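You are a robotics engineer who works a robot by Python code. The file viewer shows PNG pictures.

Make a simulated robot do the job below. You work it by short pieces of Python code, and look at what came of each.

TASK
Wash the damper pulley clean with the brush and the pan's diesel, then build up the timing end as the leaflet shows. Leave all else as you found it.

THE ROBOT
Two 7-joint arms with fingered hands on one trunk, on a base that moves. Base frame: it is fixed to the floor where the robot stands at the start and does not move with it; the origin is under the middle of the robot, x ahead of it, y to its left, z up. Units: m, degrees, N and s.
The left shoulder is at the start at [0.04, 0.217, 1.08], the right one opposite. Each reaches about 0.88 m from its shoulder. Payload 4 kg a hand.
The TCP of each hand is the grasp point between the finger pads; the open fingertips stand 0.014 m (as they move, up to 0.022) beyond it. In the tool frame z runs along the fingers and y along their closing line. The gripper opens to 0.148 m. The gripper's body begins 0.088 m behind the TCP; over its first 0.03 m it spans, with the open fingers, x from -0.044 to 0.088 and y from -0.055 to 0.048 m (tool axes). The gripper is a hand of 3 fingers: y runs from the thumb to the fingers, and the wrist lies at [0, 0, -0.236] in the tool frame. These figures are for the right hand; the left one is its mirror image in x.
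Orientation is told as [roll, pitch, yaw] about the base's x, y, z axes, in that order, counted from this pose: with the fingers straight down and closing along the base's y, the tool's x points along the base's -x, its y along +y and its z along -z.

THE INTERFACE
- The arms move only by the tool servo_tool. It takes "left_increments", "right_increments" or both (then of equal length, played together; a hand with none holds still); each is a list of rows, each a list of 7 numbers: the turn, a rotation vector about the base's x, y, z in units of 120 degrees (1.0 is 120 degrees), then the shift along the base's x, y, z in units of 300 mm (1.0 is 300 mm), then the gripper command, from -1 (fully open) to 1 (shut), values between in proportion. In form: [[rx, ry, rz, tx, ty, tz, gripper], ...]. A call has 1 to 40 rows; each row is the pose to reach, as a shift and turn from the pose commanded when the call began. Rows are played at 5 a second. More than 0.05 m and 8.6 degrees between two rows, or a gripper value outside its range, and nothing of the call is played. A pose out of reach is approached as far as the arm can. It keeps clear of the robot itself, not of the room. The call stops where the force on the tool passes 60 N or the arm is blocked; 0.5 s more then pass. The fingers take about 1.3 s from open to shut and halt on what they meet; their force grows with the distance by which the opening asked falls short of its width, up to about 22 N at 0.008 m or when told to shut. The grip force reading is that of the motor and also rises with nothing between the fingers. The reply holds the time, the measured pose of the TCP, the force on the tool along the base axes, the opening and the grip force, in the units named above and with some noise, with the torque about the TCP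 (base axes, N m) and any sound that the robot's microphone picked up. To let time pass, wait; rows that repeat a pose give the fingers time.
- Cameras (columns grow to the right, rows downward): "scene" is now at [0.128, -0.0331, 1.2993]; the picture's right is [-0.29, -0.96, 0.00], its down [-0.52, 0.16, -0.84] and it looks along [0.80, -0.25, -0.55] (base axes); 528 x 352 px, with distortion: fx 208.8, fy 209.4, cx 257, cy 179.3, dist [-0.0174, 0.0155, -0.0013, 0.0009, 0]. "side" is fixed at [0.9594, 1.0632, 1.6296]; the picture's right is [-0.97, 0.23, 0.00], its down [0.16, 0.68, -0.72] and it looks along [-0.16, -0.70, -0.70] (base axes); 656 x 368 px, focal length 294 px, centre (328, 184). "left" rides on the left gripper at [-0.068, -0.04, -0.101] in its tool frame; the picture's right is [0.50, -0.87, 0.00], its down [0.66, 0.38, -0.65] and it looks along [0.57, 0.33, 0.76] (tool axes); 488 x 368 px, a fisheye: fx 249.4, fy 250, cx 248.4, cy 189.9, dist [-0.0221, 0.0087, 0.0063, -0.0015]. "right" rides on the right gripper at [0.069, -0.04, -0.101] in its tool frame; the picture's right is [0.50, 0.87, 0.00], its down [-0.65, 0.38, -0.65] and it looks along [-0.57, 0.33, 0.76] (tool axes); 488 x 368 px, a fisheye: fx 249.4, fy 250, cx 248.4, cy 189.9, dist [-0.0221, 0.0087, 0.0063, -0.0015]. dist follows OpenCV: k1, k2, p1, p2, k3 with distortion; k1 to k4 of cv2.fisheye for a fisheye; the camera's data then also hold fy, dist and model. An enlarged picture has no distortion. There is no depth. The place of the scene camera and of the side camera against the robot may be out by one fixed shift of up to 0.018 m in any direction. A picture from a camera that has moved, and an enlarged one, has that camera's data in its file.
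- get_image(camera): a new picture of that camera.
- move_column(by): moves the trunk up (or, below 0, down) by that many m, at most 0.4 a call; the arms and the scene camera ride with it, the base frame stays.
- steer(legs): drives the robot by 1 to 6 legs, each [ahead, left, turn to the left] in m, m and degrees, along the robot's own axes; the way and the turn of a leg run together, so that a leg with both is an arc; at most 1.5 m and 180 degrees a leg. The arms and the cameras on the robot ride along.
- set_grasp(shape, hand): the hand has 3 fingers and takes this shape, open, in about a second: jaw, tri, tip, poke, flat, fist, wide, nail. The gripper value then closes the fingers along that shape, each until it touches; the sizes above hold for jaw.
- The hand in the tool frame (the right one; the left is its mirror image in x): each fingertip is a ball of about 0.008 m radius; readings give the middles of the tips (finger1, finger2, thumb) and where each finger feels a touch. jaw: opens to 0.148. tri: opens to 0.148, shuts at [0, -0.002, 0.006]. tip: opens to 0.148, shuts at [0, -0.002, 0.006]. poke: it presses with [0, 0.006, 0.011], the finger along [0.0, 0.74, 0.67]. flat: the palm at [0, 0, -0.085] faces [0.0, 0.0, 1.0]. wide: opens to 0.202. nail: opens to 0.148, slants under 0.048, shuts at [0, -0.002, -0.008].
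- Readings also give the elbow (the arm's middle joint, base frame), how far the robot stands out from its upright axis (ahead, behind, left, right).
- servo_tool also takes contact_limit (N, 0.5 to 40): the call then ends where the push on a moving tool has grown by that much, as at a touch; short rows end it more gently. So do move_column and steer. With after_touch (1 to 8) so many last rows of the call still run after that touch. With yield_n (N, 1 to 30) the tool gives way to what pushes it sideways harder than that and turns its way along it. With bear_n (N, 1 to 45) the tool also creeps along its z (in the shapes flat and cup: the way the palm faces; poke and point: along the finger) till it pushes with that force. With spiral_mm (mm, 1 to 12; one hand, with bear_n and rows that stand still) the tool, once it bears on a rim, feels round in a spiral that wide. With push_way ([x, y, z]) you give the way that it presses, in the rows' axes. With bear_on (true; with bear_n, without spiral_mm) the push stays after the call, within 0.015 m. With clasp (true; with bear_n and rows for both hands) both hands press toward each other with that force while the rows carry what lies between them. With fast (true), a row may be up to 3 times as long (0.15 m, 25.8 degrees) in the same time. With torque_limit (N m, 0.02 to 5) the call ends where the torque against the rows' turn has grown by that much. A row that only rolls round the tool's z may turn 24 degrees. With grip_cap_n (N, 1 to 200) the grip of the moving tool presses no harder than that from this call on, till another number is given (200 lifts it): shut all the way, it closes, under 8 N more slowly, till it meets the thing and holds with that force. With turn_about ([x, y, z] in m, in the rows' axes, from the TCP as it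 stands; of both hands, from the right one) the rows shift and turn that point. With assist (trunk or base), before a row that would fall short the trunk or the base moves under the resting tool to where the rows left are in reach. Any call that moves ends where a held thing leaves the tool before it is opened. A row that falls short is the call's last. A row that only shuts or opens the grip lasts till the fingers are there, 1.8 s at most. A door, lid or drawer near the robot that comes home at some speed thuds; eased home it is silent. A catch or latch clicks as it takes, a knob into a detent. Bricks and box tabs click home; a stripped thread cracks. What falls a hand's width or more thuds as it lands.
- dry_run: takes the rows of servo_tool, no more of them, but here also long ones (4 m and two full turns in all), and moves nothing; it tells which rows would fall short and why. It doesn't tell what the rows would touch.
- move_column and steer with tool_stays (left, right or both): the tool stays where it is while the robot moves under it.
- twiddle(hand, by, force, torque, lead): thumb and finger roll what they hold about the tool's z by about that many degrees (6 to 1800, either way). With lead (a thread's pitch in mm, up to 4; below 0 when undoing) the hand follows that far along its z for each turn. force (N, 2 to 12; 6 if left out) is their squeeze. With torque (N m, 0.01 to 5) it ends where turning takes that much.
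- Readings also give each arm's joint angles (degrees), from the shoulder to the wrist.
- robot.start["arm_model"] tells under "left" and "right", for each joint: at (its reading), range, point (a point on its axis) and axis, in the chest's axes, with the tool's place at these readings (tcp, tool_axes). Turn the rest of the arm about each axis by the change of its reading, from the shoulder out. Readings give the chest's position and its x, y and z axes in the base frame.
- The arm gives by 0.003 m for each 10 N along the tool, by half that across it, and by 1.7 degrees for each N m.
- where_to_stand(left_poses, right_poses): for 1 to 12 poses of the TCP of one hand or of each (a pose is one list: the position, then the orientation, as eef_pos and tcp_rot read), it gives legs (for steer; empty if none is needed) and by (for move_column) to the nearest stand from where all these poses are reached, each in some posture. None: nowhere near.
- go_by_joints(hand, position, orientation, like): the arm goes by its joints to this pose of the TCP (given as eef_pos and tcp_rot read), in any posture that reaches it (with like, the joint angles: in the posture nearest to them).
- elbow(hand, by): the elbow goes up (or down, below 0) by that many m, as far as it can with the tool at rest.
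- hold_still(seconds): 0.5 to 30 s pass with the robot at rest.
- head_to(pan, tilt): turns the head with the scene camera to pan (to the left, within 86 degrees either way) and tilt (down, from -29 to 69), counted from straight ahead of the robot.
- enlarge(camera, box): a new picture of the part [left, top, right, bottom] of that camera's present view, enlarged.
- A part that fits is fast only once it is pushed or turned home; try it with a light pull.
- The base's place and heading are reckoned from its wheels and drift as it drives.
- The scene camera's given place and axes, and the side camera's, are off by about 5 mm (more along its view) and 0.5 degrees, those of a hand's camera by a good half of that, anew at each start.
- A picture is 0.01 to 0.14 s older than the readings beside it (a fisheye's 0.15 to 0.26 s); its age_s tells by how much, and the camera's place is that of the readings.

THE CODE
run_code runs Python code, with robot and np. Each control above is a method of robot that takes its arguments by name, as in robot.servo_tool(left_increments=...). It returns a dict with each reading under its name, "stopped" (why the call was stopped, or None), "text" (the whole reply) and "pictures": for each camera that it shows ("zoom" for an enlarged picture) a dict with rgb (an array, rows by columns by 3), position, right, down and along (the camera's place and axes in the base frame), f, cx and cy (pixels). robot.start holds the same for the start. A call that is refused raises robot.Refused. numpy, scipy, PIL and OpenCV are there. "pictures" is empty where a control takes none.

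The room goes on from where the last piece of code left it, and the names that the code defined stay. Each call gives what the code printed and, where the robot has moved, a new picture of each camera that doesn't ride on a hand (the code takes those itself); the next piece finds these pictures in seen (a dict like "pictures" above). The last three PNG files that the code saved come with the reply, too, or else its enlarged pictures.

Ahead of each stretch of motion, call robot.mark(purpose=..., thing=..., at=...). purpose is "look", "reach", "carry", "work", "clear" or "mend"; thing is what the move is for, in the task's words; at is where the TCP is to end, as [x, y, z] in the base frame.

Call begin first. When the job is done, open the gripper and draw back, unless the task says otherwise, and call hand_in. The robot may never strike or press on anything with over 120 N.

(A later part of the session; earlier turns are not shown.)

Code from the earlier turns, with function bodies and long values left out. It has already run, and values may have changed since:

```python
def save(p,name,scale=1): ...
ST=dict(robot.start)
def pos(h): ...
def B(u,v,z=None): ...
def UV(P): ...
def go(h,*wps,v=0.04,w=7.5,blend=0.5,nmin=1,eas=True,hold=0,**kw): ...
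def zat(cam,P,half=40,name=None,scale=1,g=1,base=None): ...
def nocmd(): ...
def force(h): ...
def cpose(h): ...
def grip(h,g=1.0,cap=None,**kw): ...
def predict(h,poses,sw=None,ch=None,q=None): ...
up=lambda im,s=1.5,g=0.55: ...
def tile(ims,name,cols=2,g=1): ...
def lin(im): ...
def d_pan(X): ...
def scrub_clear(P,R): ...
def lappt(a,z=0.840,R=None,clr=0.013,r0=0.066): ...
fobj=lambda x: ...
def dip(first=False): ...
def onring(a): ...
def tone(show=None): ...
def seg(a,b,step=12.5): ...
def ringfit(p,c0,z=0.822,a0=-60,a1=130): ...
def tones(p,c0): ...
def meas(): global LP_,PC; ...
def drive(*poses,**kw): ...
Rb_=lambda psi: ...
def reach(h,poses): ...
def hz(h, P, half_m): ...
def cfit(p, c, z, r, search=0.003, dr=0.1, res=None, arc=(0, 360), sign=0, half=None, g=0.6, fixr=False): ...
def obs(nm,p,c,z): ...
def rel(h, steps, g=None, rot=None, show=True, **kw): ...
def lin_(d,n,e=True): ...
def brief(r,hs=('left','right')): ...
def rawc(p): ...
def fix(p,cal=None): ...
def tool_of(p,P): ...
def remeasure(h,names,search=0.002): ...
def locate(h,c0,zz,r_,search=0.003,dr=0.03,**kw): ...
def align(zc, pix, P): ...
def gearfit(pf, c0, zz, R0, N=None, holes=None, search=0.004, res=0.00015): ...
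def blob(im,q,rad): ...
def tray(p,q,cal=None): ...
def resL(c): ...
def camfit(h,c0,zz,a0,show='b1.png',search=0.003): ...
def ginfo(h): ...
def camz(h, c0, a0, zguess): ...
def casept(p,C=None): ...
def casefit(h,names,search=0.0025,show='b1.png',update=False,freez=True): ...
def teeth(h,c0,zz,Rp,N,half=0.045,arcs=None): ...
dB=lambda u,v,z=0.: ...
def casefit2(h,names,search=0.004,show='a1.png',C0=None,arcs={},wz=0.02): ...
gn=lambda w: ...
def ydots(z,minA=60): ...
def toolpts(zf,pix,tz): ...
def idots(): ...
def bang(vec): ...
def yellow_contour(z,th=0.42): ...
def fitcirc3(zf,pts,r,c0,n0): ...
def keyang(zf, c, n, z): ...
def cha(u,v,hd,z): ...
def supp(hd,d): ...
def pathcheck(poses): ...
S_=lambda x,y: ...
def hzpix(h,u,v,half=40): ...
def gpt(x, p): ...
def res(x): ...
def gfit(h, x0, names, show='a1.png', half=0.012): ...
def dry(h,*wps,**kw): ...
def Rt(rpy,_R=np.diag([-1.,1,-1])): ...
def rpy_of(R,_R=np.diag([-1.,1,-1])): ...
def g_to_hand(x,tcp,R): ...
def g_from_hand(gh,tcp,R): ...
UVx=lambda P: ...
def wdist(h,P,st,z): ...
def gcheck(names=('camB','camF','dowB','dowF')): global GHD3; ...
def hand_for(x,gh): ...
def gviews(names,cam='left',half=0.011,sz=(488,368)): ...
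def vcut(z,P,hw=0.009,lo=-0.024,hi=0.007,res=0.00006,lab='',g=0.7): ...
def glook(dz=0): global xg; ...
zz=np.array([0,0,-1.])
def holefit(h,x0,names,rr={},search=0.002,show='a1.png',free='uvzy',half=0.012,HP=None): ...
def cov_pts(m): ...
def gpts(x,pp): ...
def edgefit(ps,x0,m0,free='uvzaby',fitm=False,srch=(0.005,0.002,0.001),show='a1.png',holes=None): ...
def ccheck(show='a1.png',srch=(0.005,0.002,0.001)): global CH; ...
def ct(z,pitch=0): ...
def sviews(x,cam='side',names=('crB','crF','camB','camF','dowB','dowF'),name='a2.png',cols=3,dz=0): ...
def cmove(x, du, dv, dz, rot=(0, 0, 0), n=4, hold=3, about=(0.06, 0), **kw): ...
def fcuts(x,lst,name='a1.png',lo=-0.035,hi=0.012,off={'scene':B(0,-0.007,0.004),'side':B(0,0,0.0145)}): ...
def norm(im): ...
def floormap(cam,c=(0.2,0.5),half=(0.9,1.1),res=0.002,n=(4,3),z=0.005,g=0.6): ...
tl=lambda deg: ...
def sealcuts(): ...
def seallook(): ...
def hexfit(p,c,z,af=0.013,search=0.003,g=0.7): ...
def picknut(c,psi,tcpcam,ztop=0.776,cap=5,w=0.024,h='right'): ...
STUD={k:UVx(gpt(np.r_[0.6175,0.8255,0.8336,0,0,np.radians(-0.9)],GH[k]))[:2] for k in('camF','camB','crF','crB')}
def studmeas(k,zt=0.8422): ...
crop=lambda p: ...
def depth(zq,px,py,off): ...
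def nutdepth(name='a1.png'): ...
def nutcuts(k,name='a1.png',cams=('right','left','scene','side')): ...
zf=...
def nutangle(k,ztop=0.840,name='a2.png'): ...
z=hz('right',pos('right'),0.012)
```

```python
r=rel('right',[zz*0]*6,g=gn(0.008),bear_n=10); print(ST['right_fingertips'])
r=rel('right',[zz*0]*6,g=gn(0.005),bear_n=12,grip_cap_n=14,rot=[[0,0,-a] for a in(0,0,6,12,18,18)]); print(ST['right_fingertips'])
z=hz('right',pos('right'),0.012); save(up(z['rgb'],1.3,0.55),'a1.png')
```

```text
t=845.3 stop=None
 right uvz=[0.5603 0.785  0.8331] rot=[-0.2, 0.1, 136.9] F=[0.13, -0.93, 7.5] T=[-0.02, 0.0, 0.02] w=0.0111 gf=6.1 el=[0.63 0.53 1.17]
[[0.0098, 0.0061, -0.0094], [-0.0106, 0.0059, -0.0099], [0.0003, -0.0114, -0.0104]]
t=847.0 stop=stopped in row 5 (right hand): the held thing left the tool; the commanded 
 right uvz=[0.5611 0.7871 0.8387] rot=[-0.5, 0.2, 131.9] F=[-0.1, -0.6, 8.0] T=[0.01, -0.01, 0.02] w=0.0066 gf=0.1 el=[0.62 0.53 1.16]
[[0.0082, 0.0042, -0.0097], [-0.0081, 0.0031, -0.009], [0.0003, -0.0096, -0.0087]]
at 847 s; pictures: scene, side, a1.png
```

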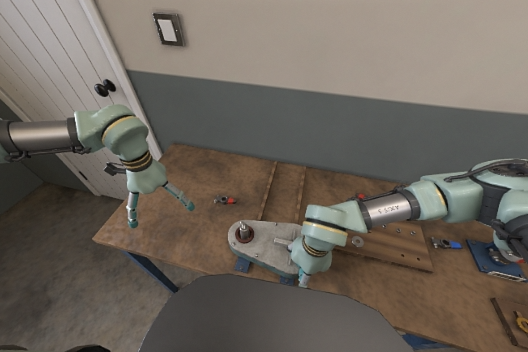

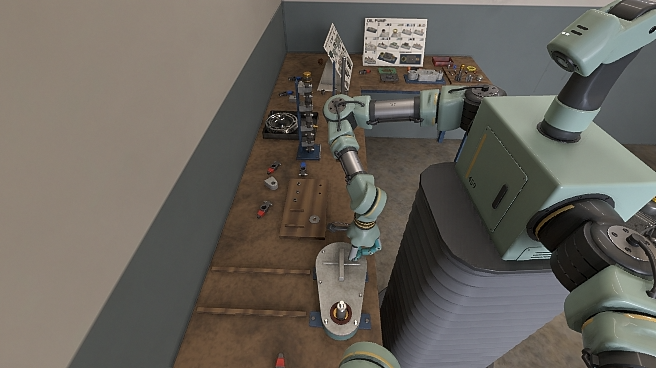

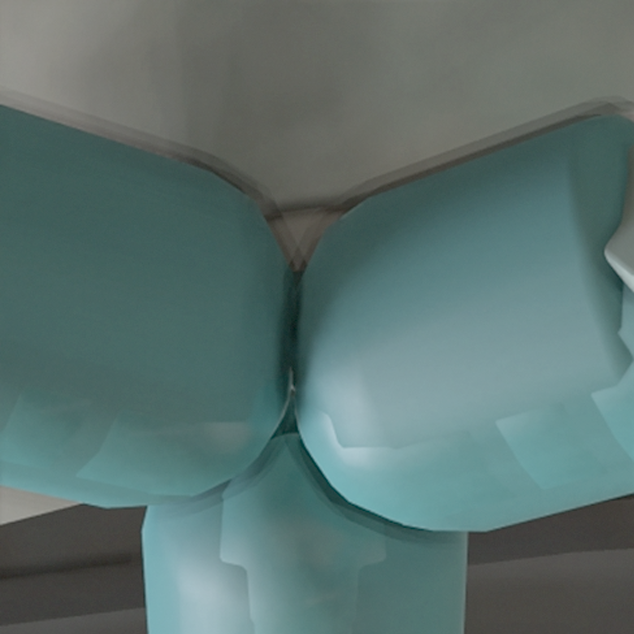

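```python
nocmd(); Pa,Ra=cpose('right')
robot.mark(purpose='reach',thing='small nut',at=[float(x) for x in B(0.7924,0.5231,0.778)])
# nut B: flats at 1 deg -> psi = 31 mod 60
r=go('right',(Pa+[0,0,0.012],Ra,gn(0.022)),(Pa+[0,0,0.05],Rb_(135),gn(0.024)),(B(0.70,0.62,0.87),Rb_(70),gn(0.024)),(B(0.7924,0.5231,0.812),Rb_(31),gn(0.024)),v=0.04,w=8,hold=4,blend=0.4)
ovs=[]; NA=[]
for n_ in((0.7924,0.5231),(0.787,0.479),(0.7865,0.433)):
    zf=fix(hz('right',B(*n_,0.7825),0.015)); c_,a_,ov=hexfit(zf,n_,0.7825); ovs.append(ov); NA.append((c_,a_))
tile(ovs,'a1.png',4); print(NA,UV(zf['tcp']))
```

```text
t=852.0 stop=None
 right uvz=[0.792  0.5212 0.8105] rot=[0.2, -0.3, 15.7] F=[0.22, -0.18, 0.01] T=[0.01, -0.02, 0.0] w=0.0236 gf=0.2 el=[0.55 0.4  1.14]
[(array([0.7908, 0.5231]), np.float64(0.16122139075776748)), (array([0.7848, 0.4793]), np.float64(18.425349898805827)), (array([0.7849, 0.4334]), np.float64(57.92903163515466))] [0.7917 0.5216 0.8104]
at 852 s; pictures: scene, side, a1.png
```

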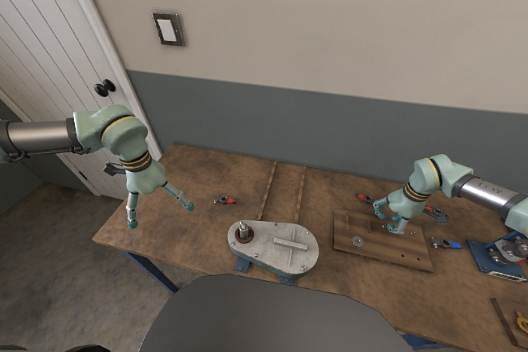

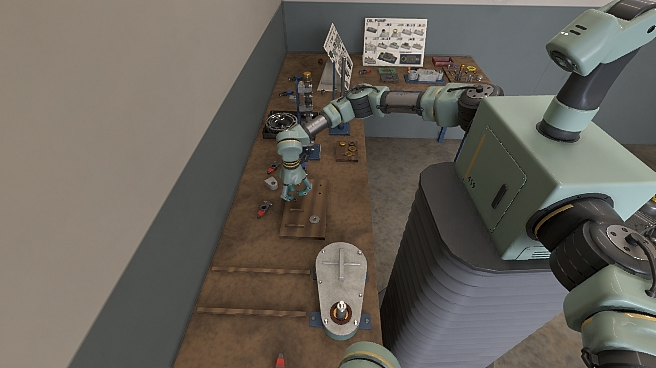

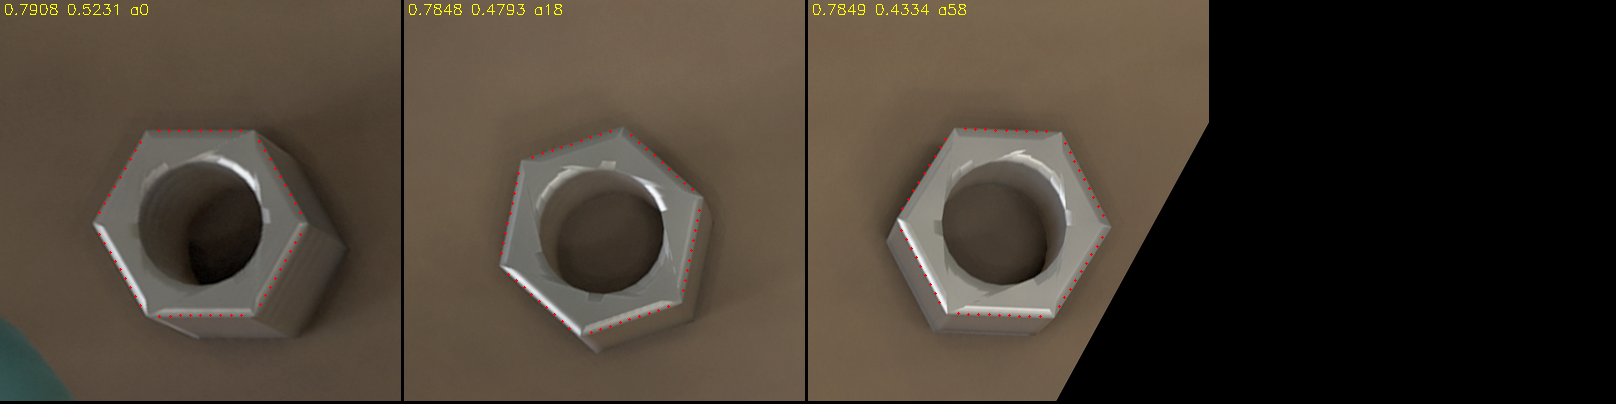

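```python
def picknut2(c,psi,tcpcam,z=0.7778,cap=8,w=0.022,h='right'):
    Pa,Ra=cpose(h); d=B(*c,0)-tcpcam*[1,1,0]; P=Pa+d; P[2]=z
    go(h,(P+[0,0,0.010],Rb_(psi),gn(w)),(P,Rb_(psi),gn(w)),v=0.012,show=False,hold=1)
    r=grip(h,1.0,cap=cap); print(ST[h+'_fingertips'])
    if ST[h+'_gripper_force']<0.6*cap: r=rel(h,[zz*0]*3); print(ST[h+'_fingertips'])
    r=rel(h,[-zz*s for s in(0.002,0.006,0.011)]+[-zz*0.011]*3)
    print(ST[h+'_fingertips'])
picknut2(NA[0][0],30,zf['tcp'])
z=nutdepth()
```

```text
t=854.9 stop=None
 right uvz=[0.7914 0.5253 0.7787] rot=[0.2, -0.1, 14.7] F=[-0.19, 0.11, 1.1] T=[0.0, 0.02, 0.0] w=0.0089 gf=8.0 el=[0.56 0.41 1.12]
   touch=[[0.0061, 0.0032, -0.0019], [-0.0052, 0.0028, -0.002], [-0.0003, -0.0068, -0.0022]]
[[0.0094, 0.0058, -0.0079], [-0.01, 0.0059, -0.0092], [0.0004, -0.0129, -0.0088]]
t=856.2 stop=None
 right uvz=[0.7913 0.5245 0.7893] rot=[0.2, 0.0, 14.7] F=[-0.35, 0.1, 0.13] T=[0.0, 0.0, -0.01] w=0.0088 gf=8.0 el=[0.55 0.4  1.12]
   touch=[[0.0062, 0.0032, -0.0018], [-0.0051, 0.0023, -0.0012], [0.0004, -0.0069, -0.0024]]
[[0.0094, 0.0058, -0.0079], [-0.01, 0.0059, -0.0092], [0.0001, -0.0123, -0.0089]]
at 856 s; pictures: scene, side, a1.png
```

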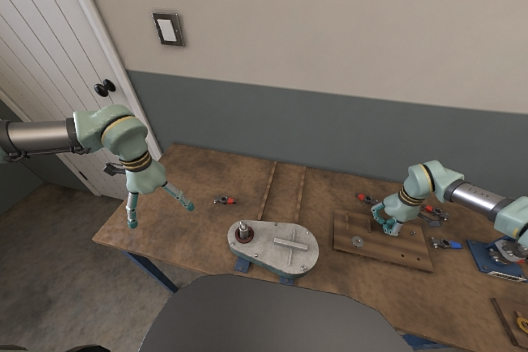

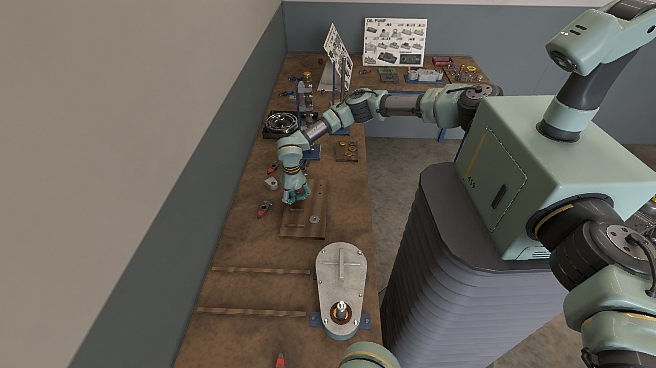

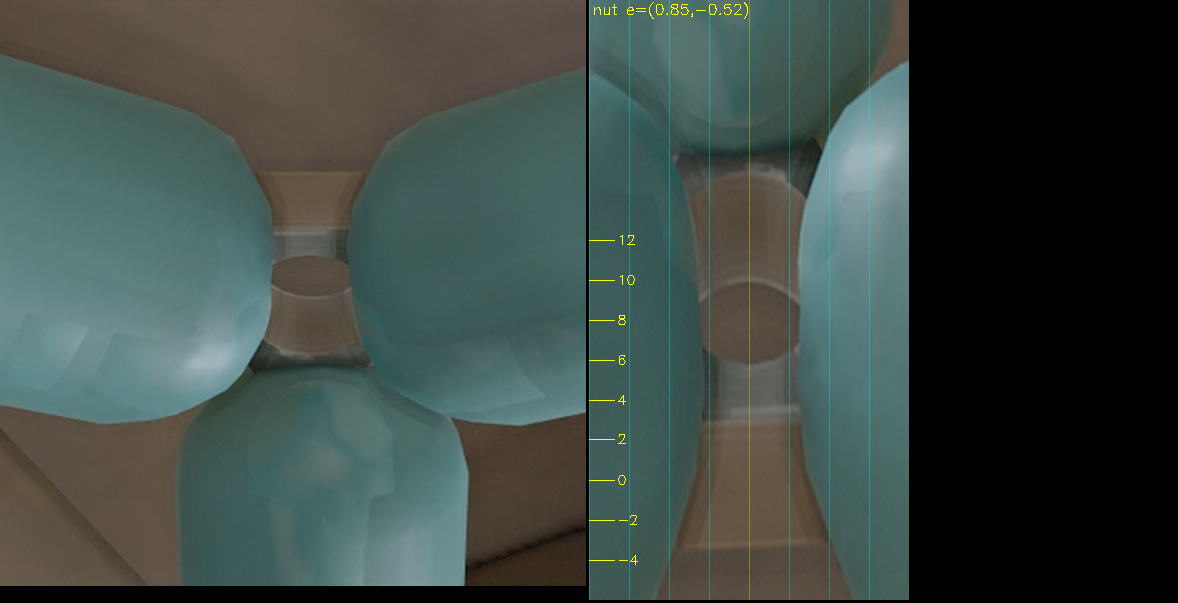

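```python
robot.mark(purpose='carry',thing='small nut',at=[float(x) for x in B(*STUD['camB'],0.842)])
r=go('right',(B(0.775,0.57,0.81),Rb_(30),1.0),(B(0.715,0.70,0.862),Rb_(30),1.0),(B(*STUD['camB'],0.868),Rb_(30),1.0),v=0.02,hold=4)
def studmeas(k,zt=0.8422,dzn=0.0031):
    zf=fix(hz('right',B(*STUD[k],zt),0.012)); c_,r_,ov=cfit(zf,STUD[k],zt,0.0029,search=0.004,fixr=True,g=0.8)
    tc=zf['tcp']; zn=fix(hz('right',tc+[0,0,0.002],0.012)); cn,rn,ov2=cfit(zn,UVx(tc)[:2],tc[2]+dzn,0.0044,search=0.0015,fixr=True)
    tile([ov,ov2],'a1.png',2); print('stud',c_,'nut-tcp',cn-UVx(tc)[:2],'tool',zf['Rt'].T@(B(*cn,tc[2]+dzn)-tc),'tcp',UV(tc),'cmd',UV(cpose('right')[0])); return c_,cn,tc
sm_=studmeas('camB'); z=nutdepth('a2.png')
```

```text
t=861.1 stop=None
 right uvz=[0.6753 0.7859 0.8666] rot=[0.1, 0.0, 14.7] F=[-0.01, 0.06, -0.11] T=[0.02, 0.01, 0.01] w=0.009 gf=8.2 el=[0.61 0.51 1.13]
   touch=[[0.0065, 0.0016, -0.0026], [-0.0049, 0.0019, -0.0015], [-0.0002, -0.0081, -0.002]]
stud [0.6724 0.7841] nut-tcp [ 0.0003 -0.0005] tool [-0.0001 -0.0006 -0.0031] tcp [0.6746 0.7855 0.8663] cmd [0.6753 0.7859 0.8666]
at 861 s; pictures: scene, side, a1.png, a2.png
```

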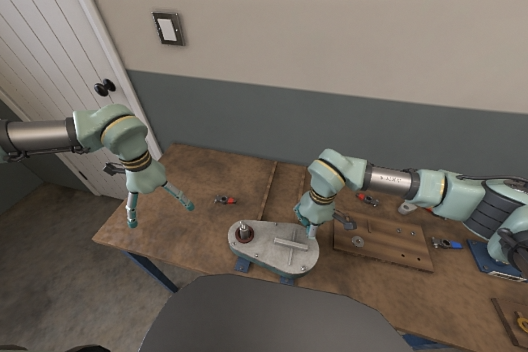

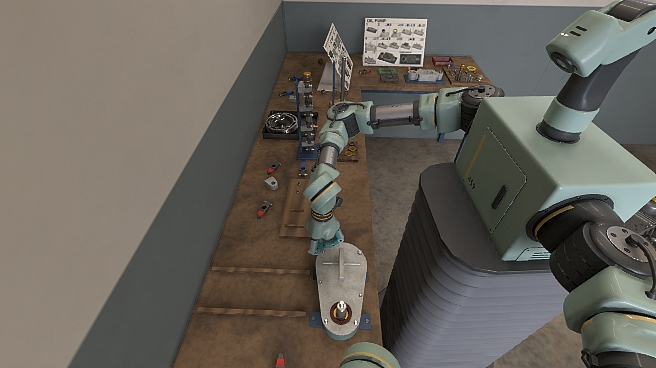

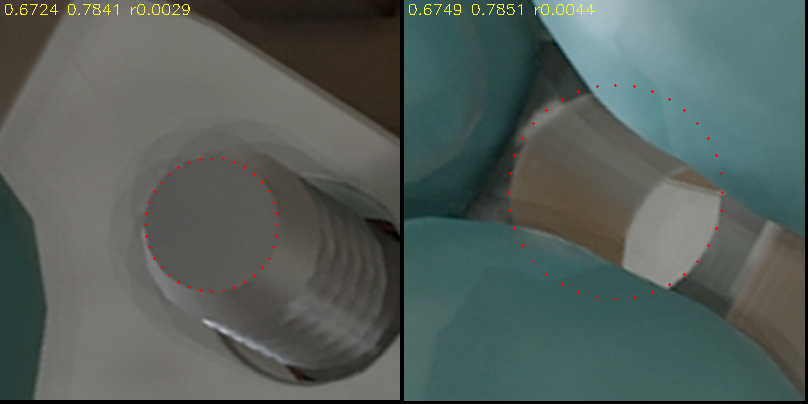

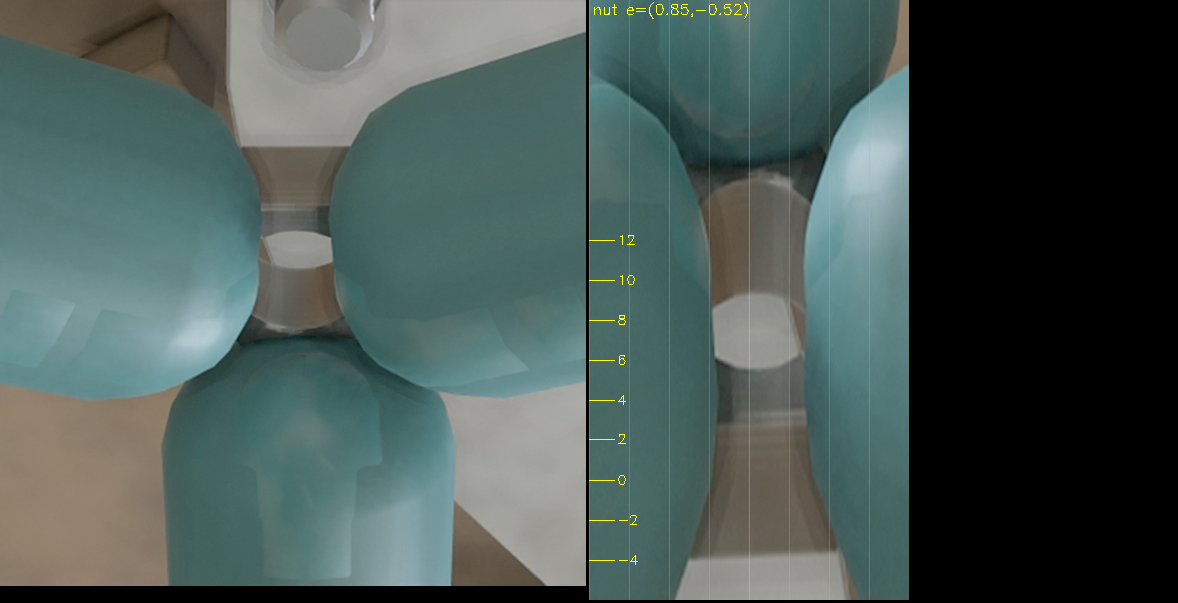

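```python
def tostud(k,sm,gap=0.0015,below=0.0037):
    c_,cn,tc=sm; d=B(*(c_-cn),0); dz=tc[2]-(0.8422+gap+below); STUD[k]=np.array(c_)
    r=rel('right',[d*0.6+zz*dz*0.25,d+zz*dz*0.6,d+zz*dz*0.9]+[d+zz*dz]*4); nutcuts(k)
tostud('camB',sm_)
```

```text
t=862.5 stop=None
 right uvz=[0.6726 0.7857 0.8491] rot=[0.1, 0.0, 14.7] F=[0.19, -0.08, -0.07] T=[-0.03, -0.03, 0.02] w=0.0089 gf=8.4 el=[0.61 0.51 1.12]
   touch=[[0.0057, 0.0033, -0.0017], [-0.0056, 0.0019, -0.0013], [-0.0006, -0.0078, -0.0025]]
at 863 s; pictures: scene, side, a1.png
```

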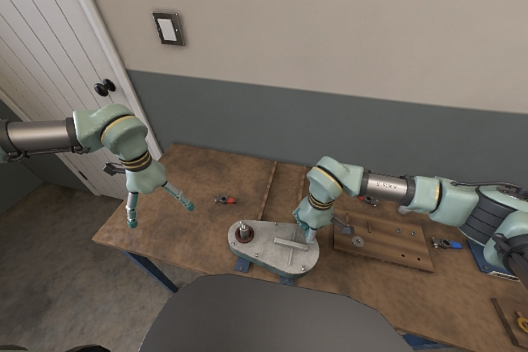

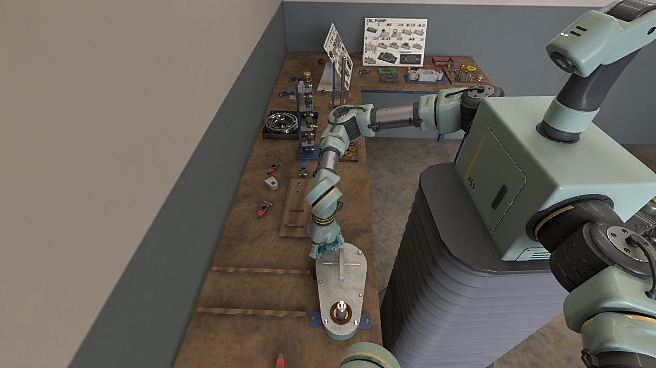

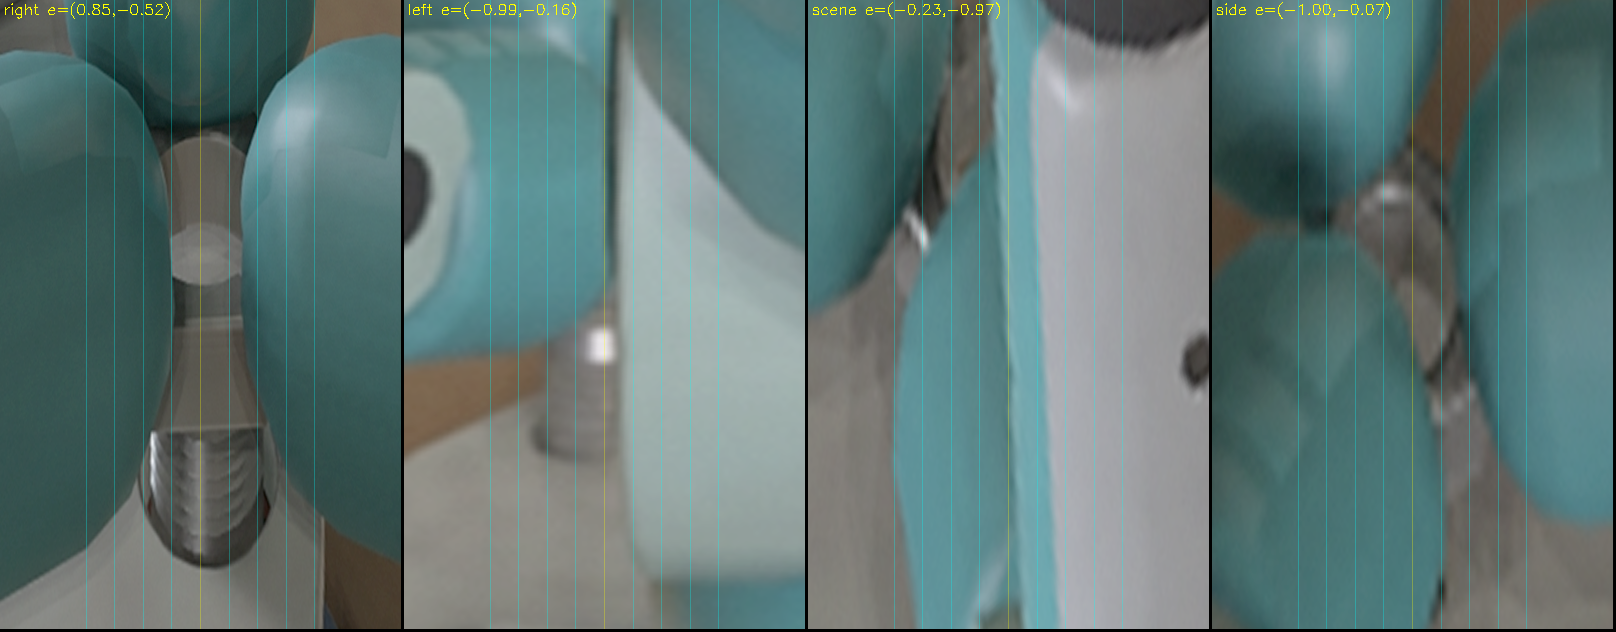

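```python
r=rel('right',[zz*s for s in np.arange(1,10)*0.001],contact_limit=1.5)
r=rel('right',[zz*0]*2,show=False); print(UV(pos('right')),force('right'),ST['right_touch'])
nutcuts('camB')
```

```text
t=864.4 stop=stopped in row 7 (right hand): the force on the tool changed by as much as 
 right uvz=[0.6721 0.7846 0.8448] rot=[0.1, 0.0, 14.7] F=[-0.4, -0.1, -0.2] T=[0.03, -0.01, 0.01] w=0.0081 gf=7.9 el=[0.6  0.51 1.12]
   touch=[[0.0061, 0.0022, -0.0018], [-0.0051, 0.0026, -0.001], [-0.0005, -0.0081, -0.001]]
[0.6721 0.7843 0.8451] [-0.19  0.16  0.53] [[0.0058, 0.0018, -0.0018], [-0.0049, 0.0033, -0.0009], [-0.0001, -0.0079, -0.001]]
at 865 s; pictures: scene, side, a1.png
```

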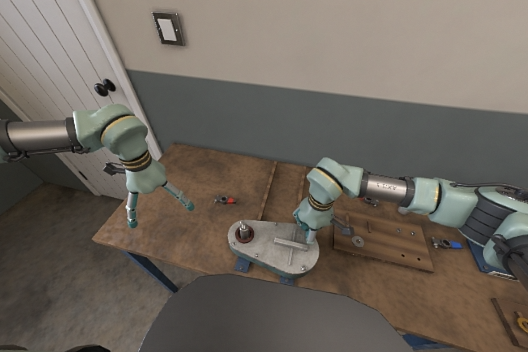

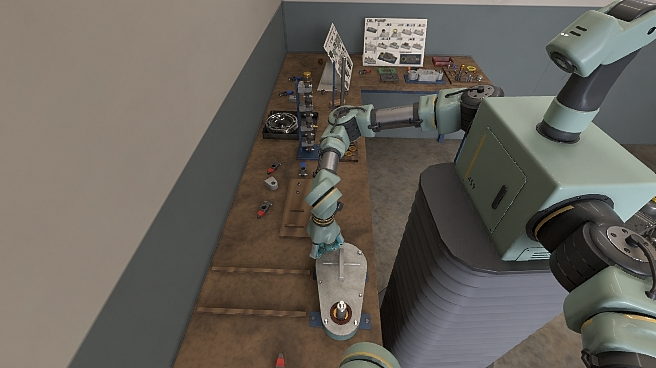

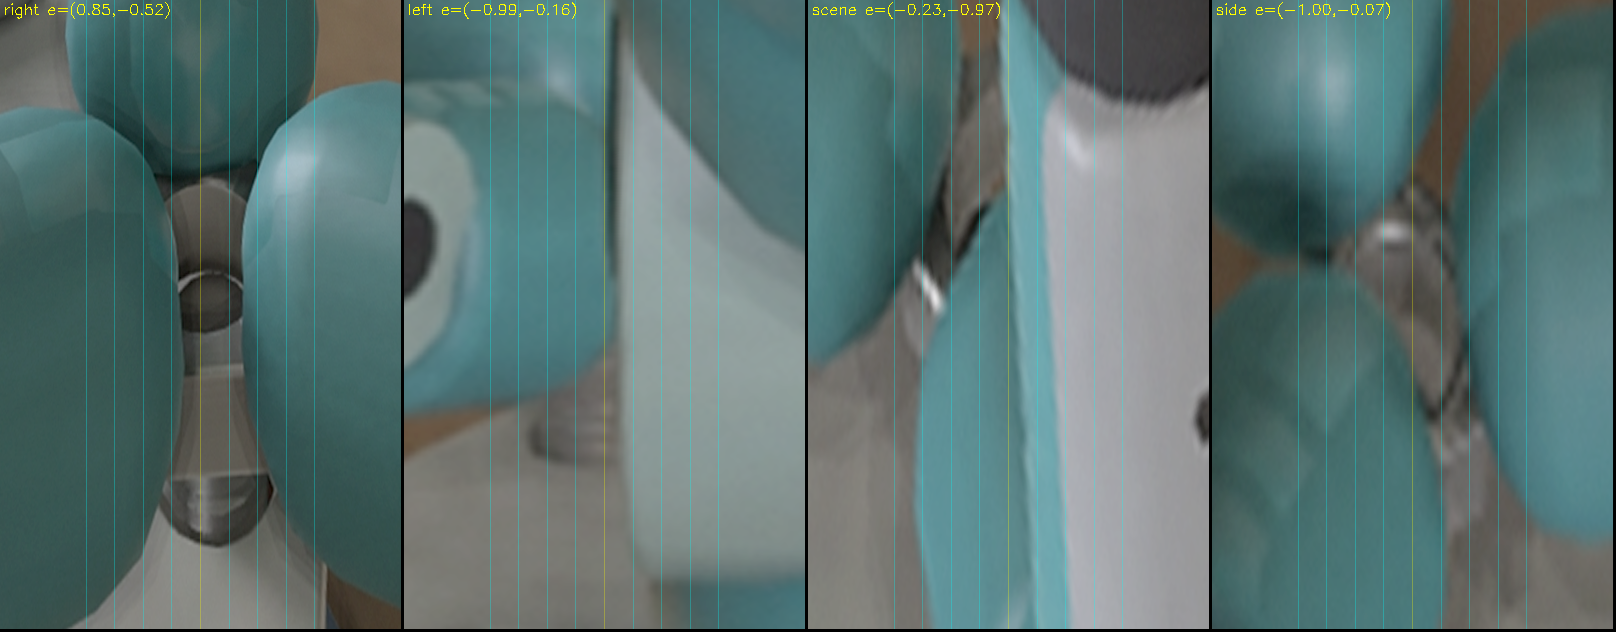

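```python
r=rel('right',[zz*s for s in (0.001,0.002,0.003,0.004,0.0045,0.0045,0.0045)],contact_limit=3.5)
r=rel('right',[zz*0]*2,show=False); print(UV(pos('right')),force('right'),ST['right_touch'])
nutcuts('camB')
```

```text
t=866.3 stop=stopped in row 5 (right hand): the force on the tool changed by as much as 
 right uvz=[0.6722 0.7832 0.8413] rot=[0.1, 0.0, 14.7] F=[0.1, -3.5, 1.6] T=[-0.02, 0.01, -0.02] w=0.0085 gf=7.1 el=[0.61 0.51 1.12]
   touch=[[0.0041, 0.0024, -0.0009], [-0.006, 0.0031, -0.0014], [-0.0015, -0.0071, -0.0011]]
[0.6721 0.7833 0.8412] [-0.85 -2.19  0.75] [[0.0049, 0.002, -0.0009], [-0.0058, 0.0021, -0.0012], [-0.0014, -0.0084, -0.0019]]
at 867 s; pictures: scene, side, a1.png
```

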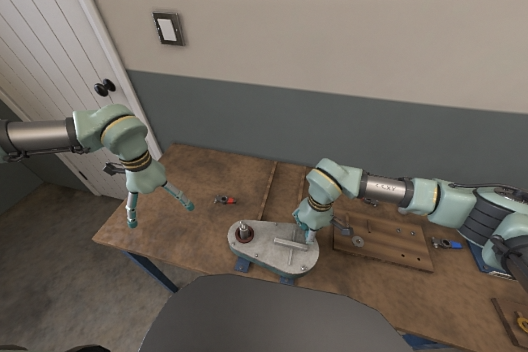

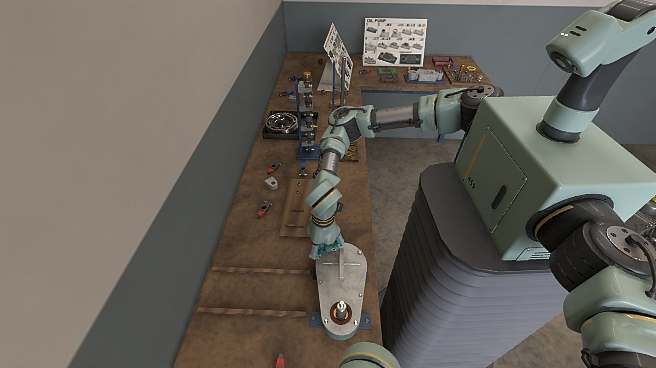

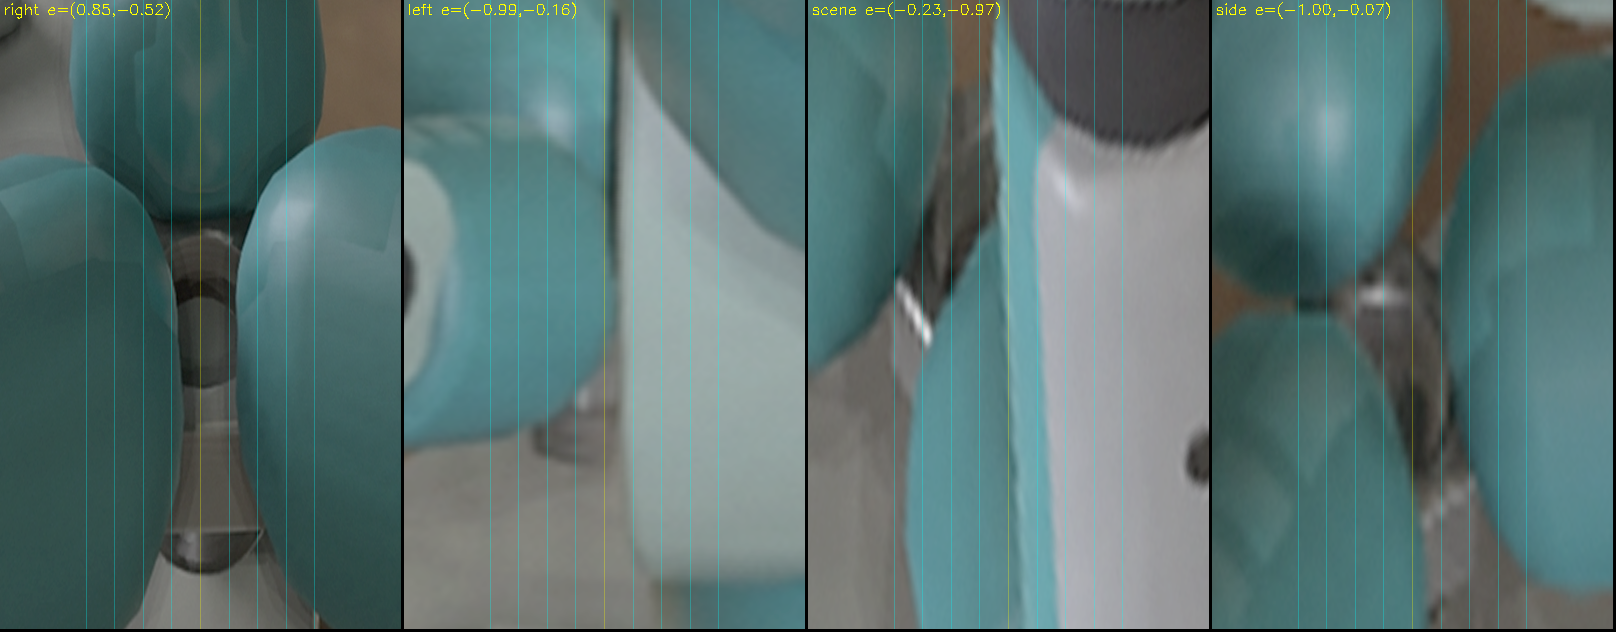

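```python
def nextnut(i,psi,via):
    Pa,Ra=cpose('right'); n_=NA[i][0]
    robot.mark(purpose='clear',thing='small nut',at=[float(x) for x in Pa+[0,0,0.03]])
    r=rel('right',[zz*0],g=gn(0.022),show=False)
    robot.mark(purpose='reach',thing='small nut',at=[float(x) for x in B(*n_,0.778)])
    r=go('right',*[(P,R,gn(0.022)) for P,R in via(Pa,Ra)],(B(*n_,0.812),Rb_(psi),gn(0.022)),v=0.04,w=8,hold=4,blend=0.35)
    zf=fix(hz('right',B(*n_,0.7825),0.015)); c_,a_,ov=hexfit(zf,n_,0.7825); print(c_,a_,UV(zf['tcp'])); save(ov,'a2.png'); return c_,a_,zf
c_,a_,zf=nextnut(1,108.4,lambda P,R:[(P+[0,0,0.035],R),(B(0.73,0.63,0.87),Rb_(70))])
z=hz('left',B(*STUD['camB'],0.84),0.05); z2=zat('scene',B(0.615,0.79,0.84),half=(36,24)); tile([up(z['rgb'],1,0.7),up(z2['rgb'],1.3,0.7)],'a1.png',2)
```

```text
t=872.4 stop=None
 right uvz=[0.7842 0.4791 0.8117] rot=[0.2, 0.0, 92.8] F=[0.0, -0.02, -0.3] T=[-0.02, -0.02, 0.01] w=0.0226 gf=0.1 el=[0.55 0.38 1.17]
[0.7837 0.479 ] 18.43534514000461 [0.7843 0.4782 0.8124]
at 872 s; pictures: scene, side, a2.png, a1.png
```

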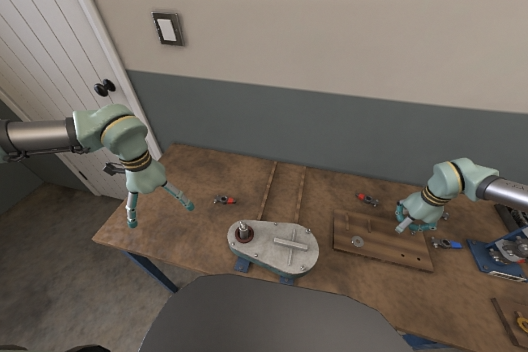

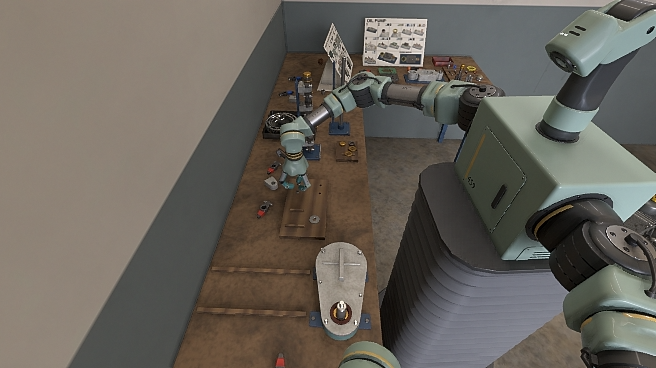

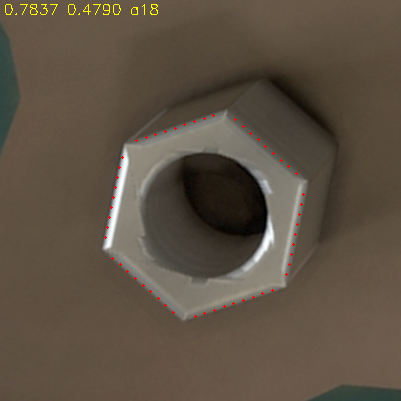

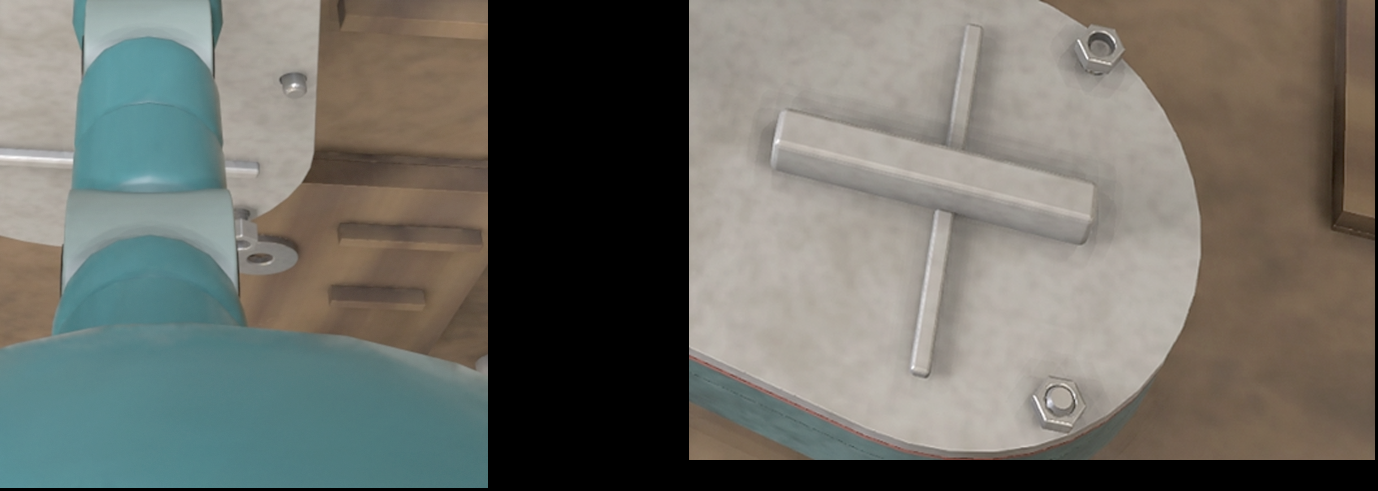

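```python
picknut2(c_,108.4,zf['tcp'],z=0.7771)
z=nutdepth()
tz=[t[2] for t in ST['right_touch'] if t]; print(tz)
```

```text
t=874.9 stop=None
 right uvz=[0.785  0.4789 0.7772] rot=[0.2, 0.0, 92.8] F=[0.05, -0.1, 0.78] T=[-0.01, 0.01, -0.03] w=0.0094 gf=5.4 el=[0.55 0.39 1.15]
   touch=[[0.0055, 0.0026, -0.0034], [-0.0065, 0.003, -0.0039], [-0.0001, -0.0062, -0.0033]]
[[0.0096, 0.0057, -0.009], [-0.0113, 0.0064, -0.0098], [-0.0002, -0.0125, -0.0091]]
t=876.2 stop=None
 right uvz=[0.7833 0.478  0.789 ] rot=[0.2, 0.0, 92.8] F=[-0.08, 0.24, -0.31] T=[0.01, -0.02, -0.01] w=0.0086 gf=7.8 el=[0.55 0.39 1.15]
   touch=[[0.0057, 0.003, -0.0023], [-0.0066, 0.0021, -0.0024], [0.0001, -0.0059, -0.0017]]
[[0.0107, 0.0059, -0.0088], [-0.0105, 0.006, -0.0078], [-0.0002, -0.0125, -0.0091]]
[-0.0023, -0.0024, -0.0017]
at 876 s; pictures: scene, side, a1.png
```

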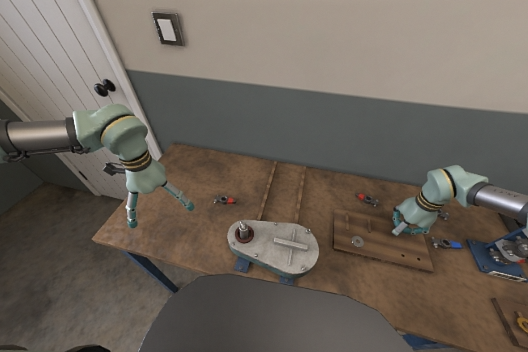

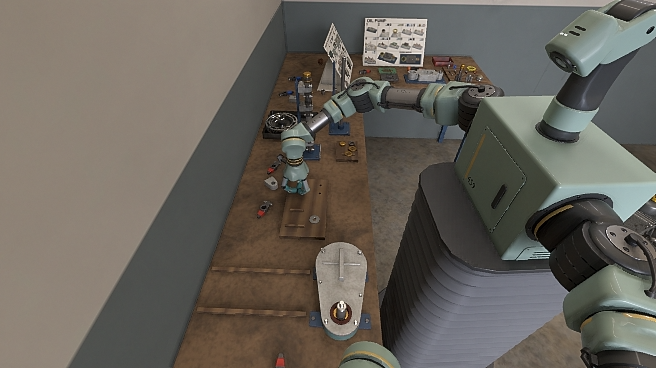

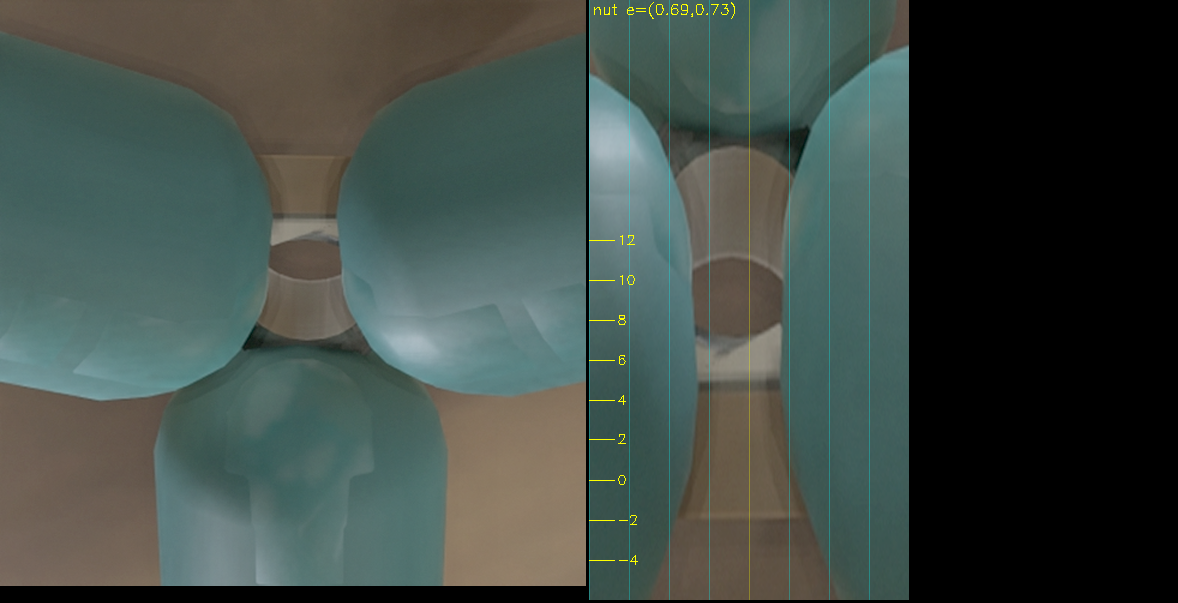

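```python
STUD['crB']=np.array([0.657,0.992]); STUD['crF']=np.array([0.581,0.9935])
robot.mark(purpose='carry',thing='small nut',at=[float(x) for x in B(*STUD['crB'],0.842)])
wps=[(B(0.775,0.56,0.81),Rb_(110),1.0),(B(0.745,0.80,0.86),Rb_(115),1.0),(B(0.715,0.99,0.873),Rb_(120),1.0),(B(*STUD['crB'],0.868),Rb_(120),1.0)]
q=predict('right',[(a,b) for a,b,_ in wps])
r=go('right',*wps,v=0.022,hold=4,blend=0.4)
sm_=studmeas('crB',dzn=0.0043); z=nutdepth('a2.png')
```

```text
[0.775 0.56  0.81 ] q [  78.   42. -106.   79. -116.   76.    2.] err 0.000 sw 16 el [0.57 0.41 1.17] (np.float64(0.084), 'hand-bench')
[0.745 0.8   0.86 ] q [  86.   16. -111.   84. -115.   80.   24.] err 0.000 sw 16 el [0.64 0.56 1.2 ] (np.float64(0.134), 'hand-bench')
[0.715 0.99  0.873] q [  85.  -12. -110.   59. -108.   84.   21.] err 0.000 sw 16 el [0.62 0.74 1.2 ] (np.float64(0.147), 'hand-bench')
[0.657 0.992 0.868] q [  86.  -10. -111.   74. -112.   82.   36.] err 0.000 sw 16 el [0.62 0.73 1.2 ] (np.float64(0.142), 'hand-bench')
t=883.6 stop=None
 right uvz=[0.6584 0.9925 0.8679] rot=[-0.1, 0.0, 104.5] F=[0.13, 0.25, 0.09] T=[0.02, 0.04, 0.0] w=0.0086 gf=8.4 el=[0.62 0.72 1.17]
   touch=[[0.006, 0.002, -0.0017], [-0.0053, 0.0032, -0.0018], [0.0, -0.007, -0.0021]]
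stud [0.6585 0.9924] nut-tcp [-0.0002 -0.0004] tool [ 0.0002  0.0003 -0.0043] tcp [0.6585 0.9949 0.866 ] cmd [0.6584 0.9925 0.8679]
at 884 s; pictures: scene, side, a1.png, a2.png
```

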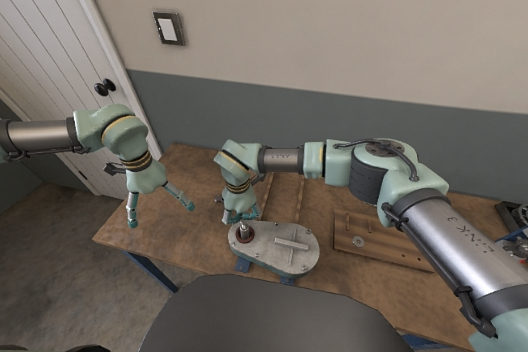

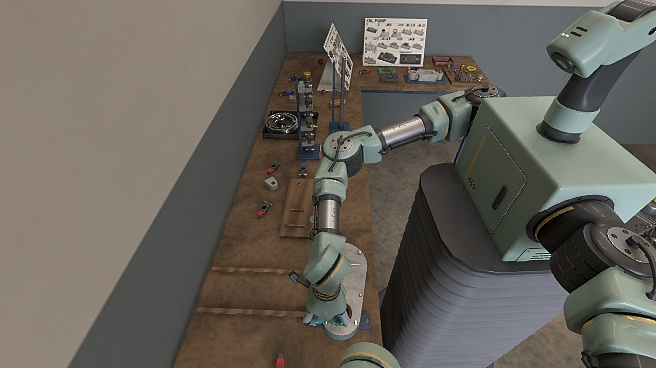

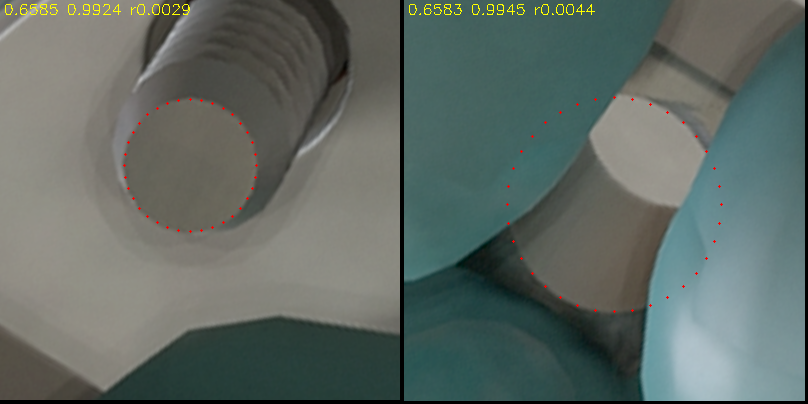

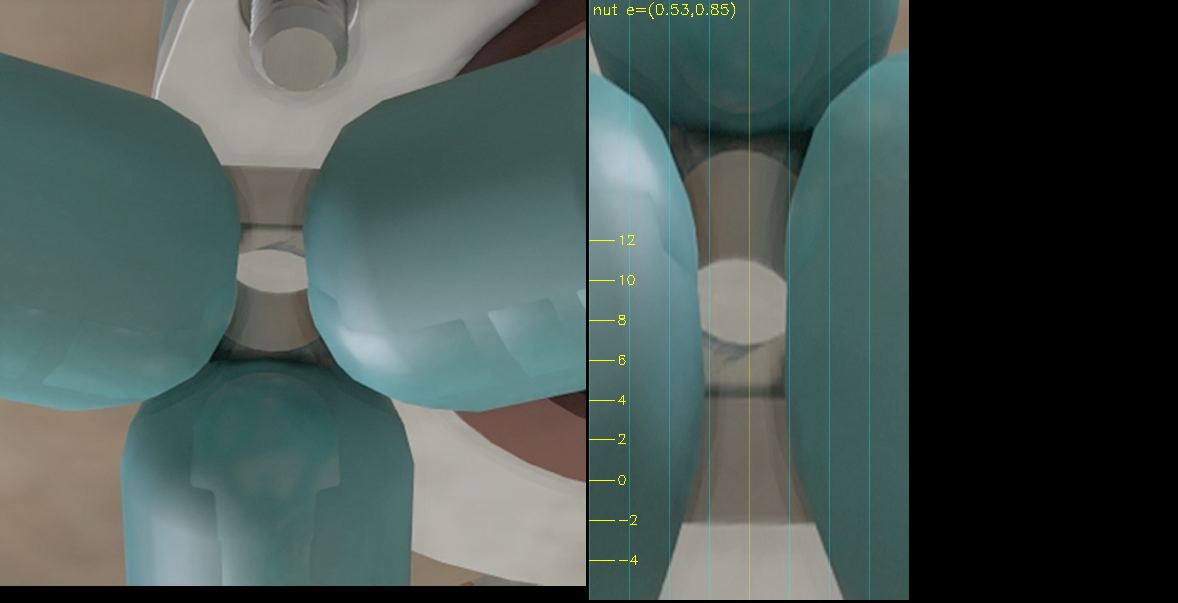

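```python
tostud('crB',(np.array([0.6578,0.9928]),sm_[1],sm_[2]+[0,0,0.0013]),below=0.0022)
```

```text
t=885.1 stop=None
 right uvz=[0.6585 0.9907 0.8455] rot=[-0.1, 0.0, 104.5] F=[0.24, 0.12, -0.11] T=[0.02, 0.0, 0.01] w=0.0086 gf=7.8 el=[0.62 0.72 1.15]
   touch=[[0.0063, 0.0029, -0.0018], [-0.0049, 0.0036, -0.002], [-0.0002, -0.0066, -0.0016]]
at 885 s; pictures: scene, side, a1.png
```

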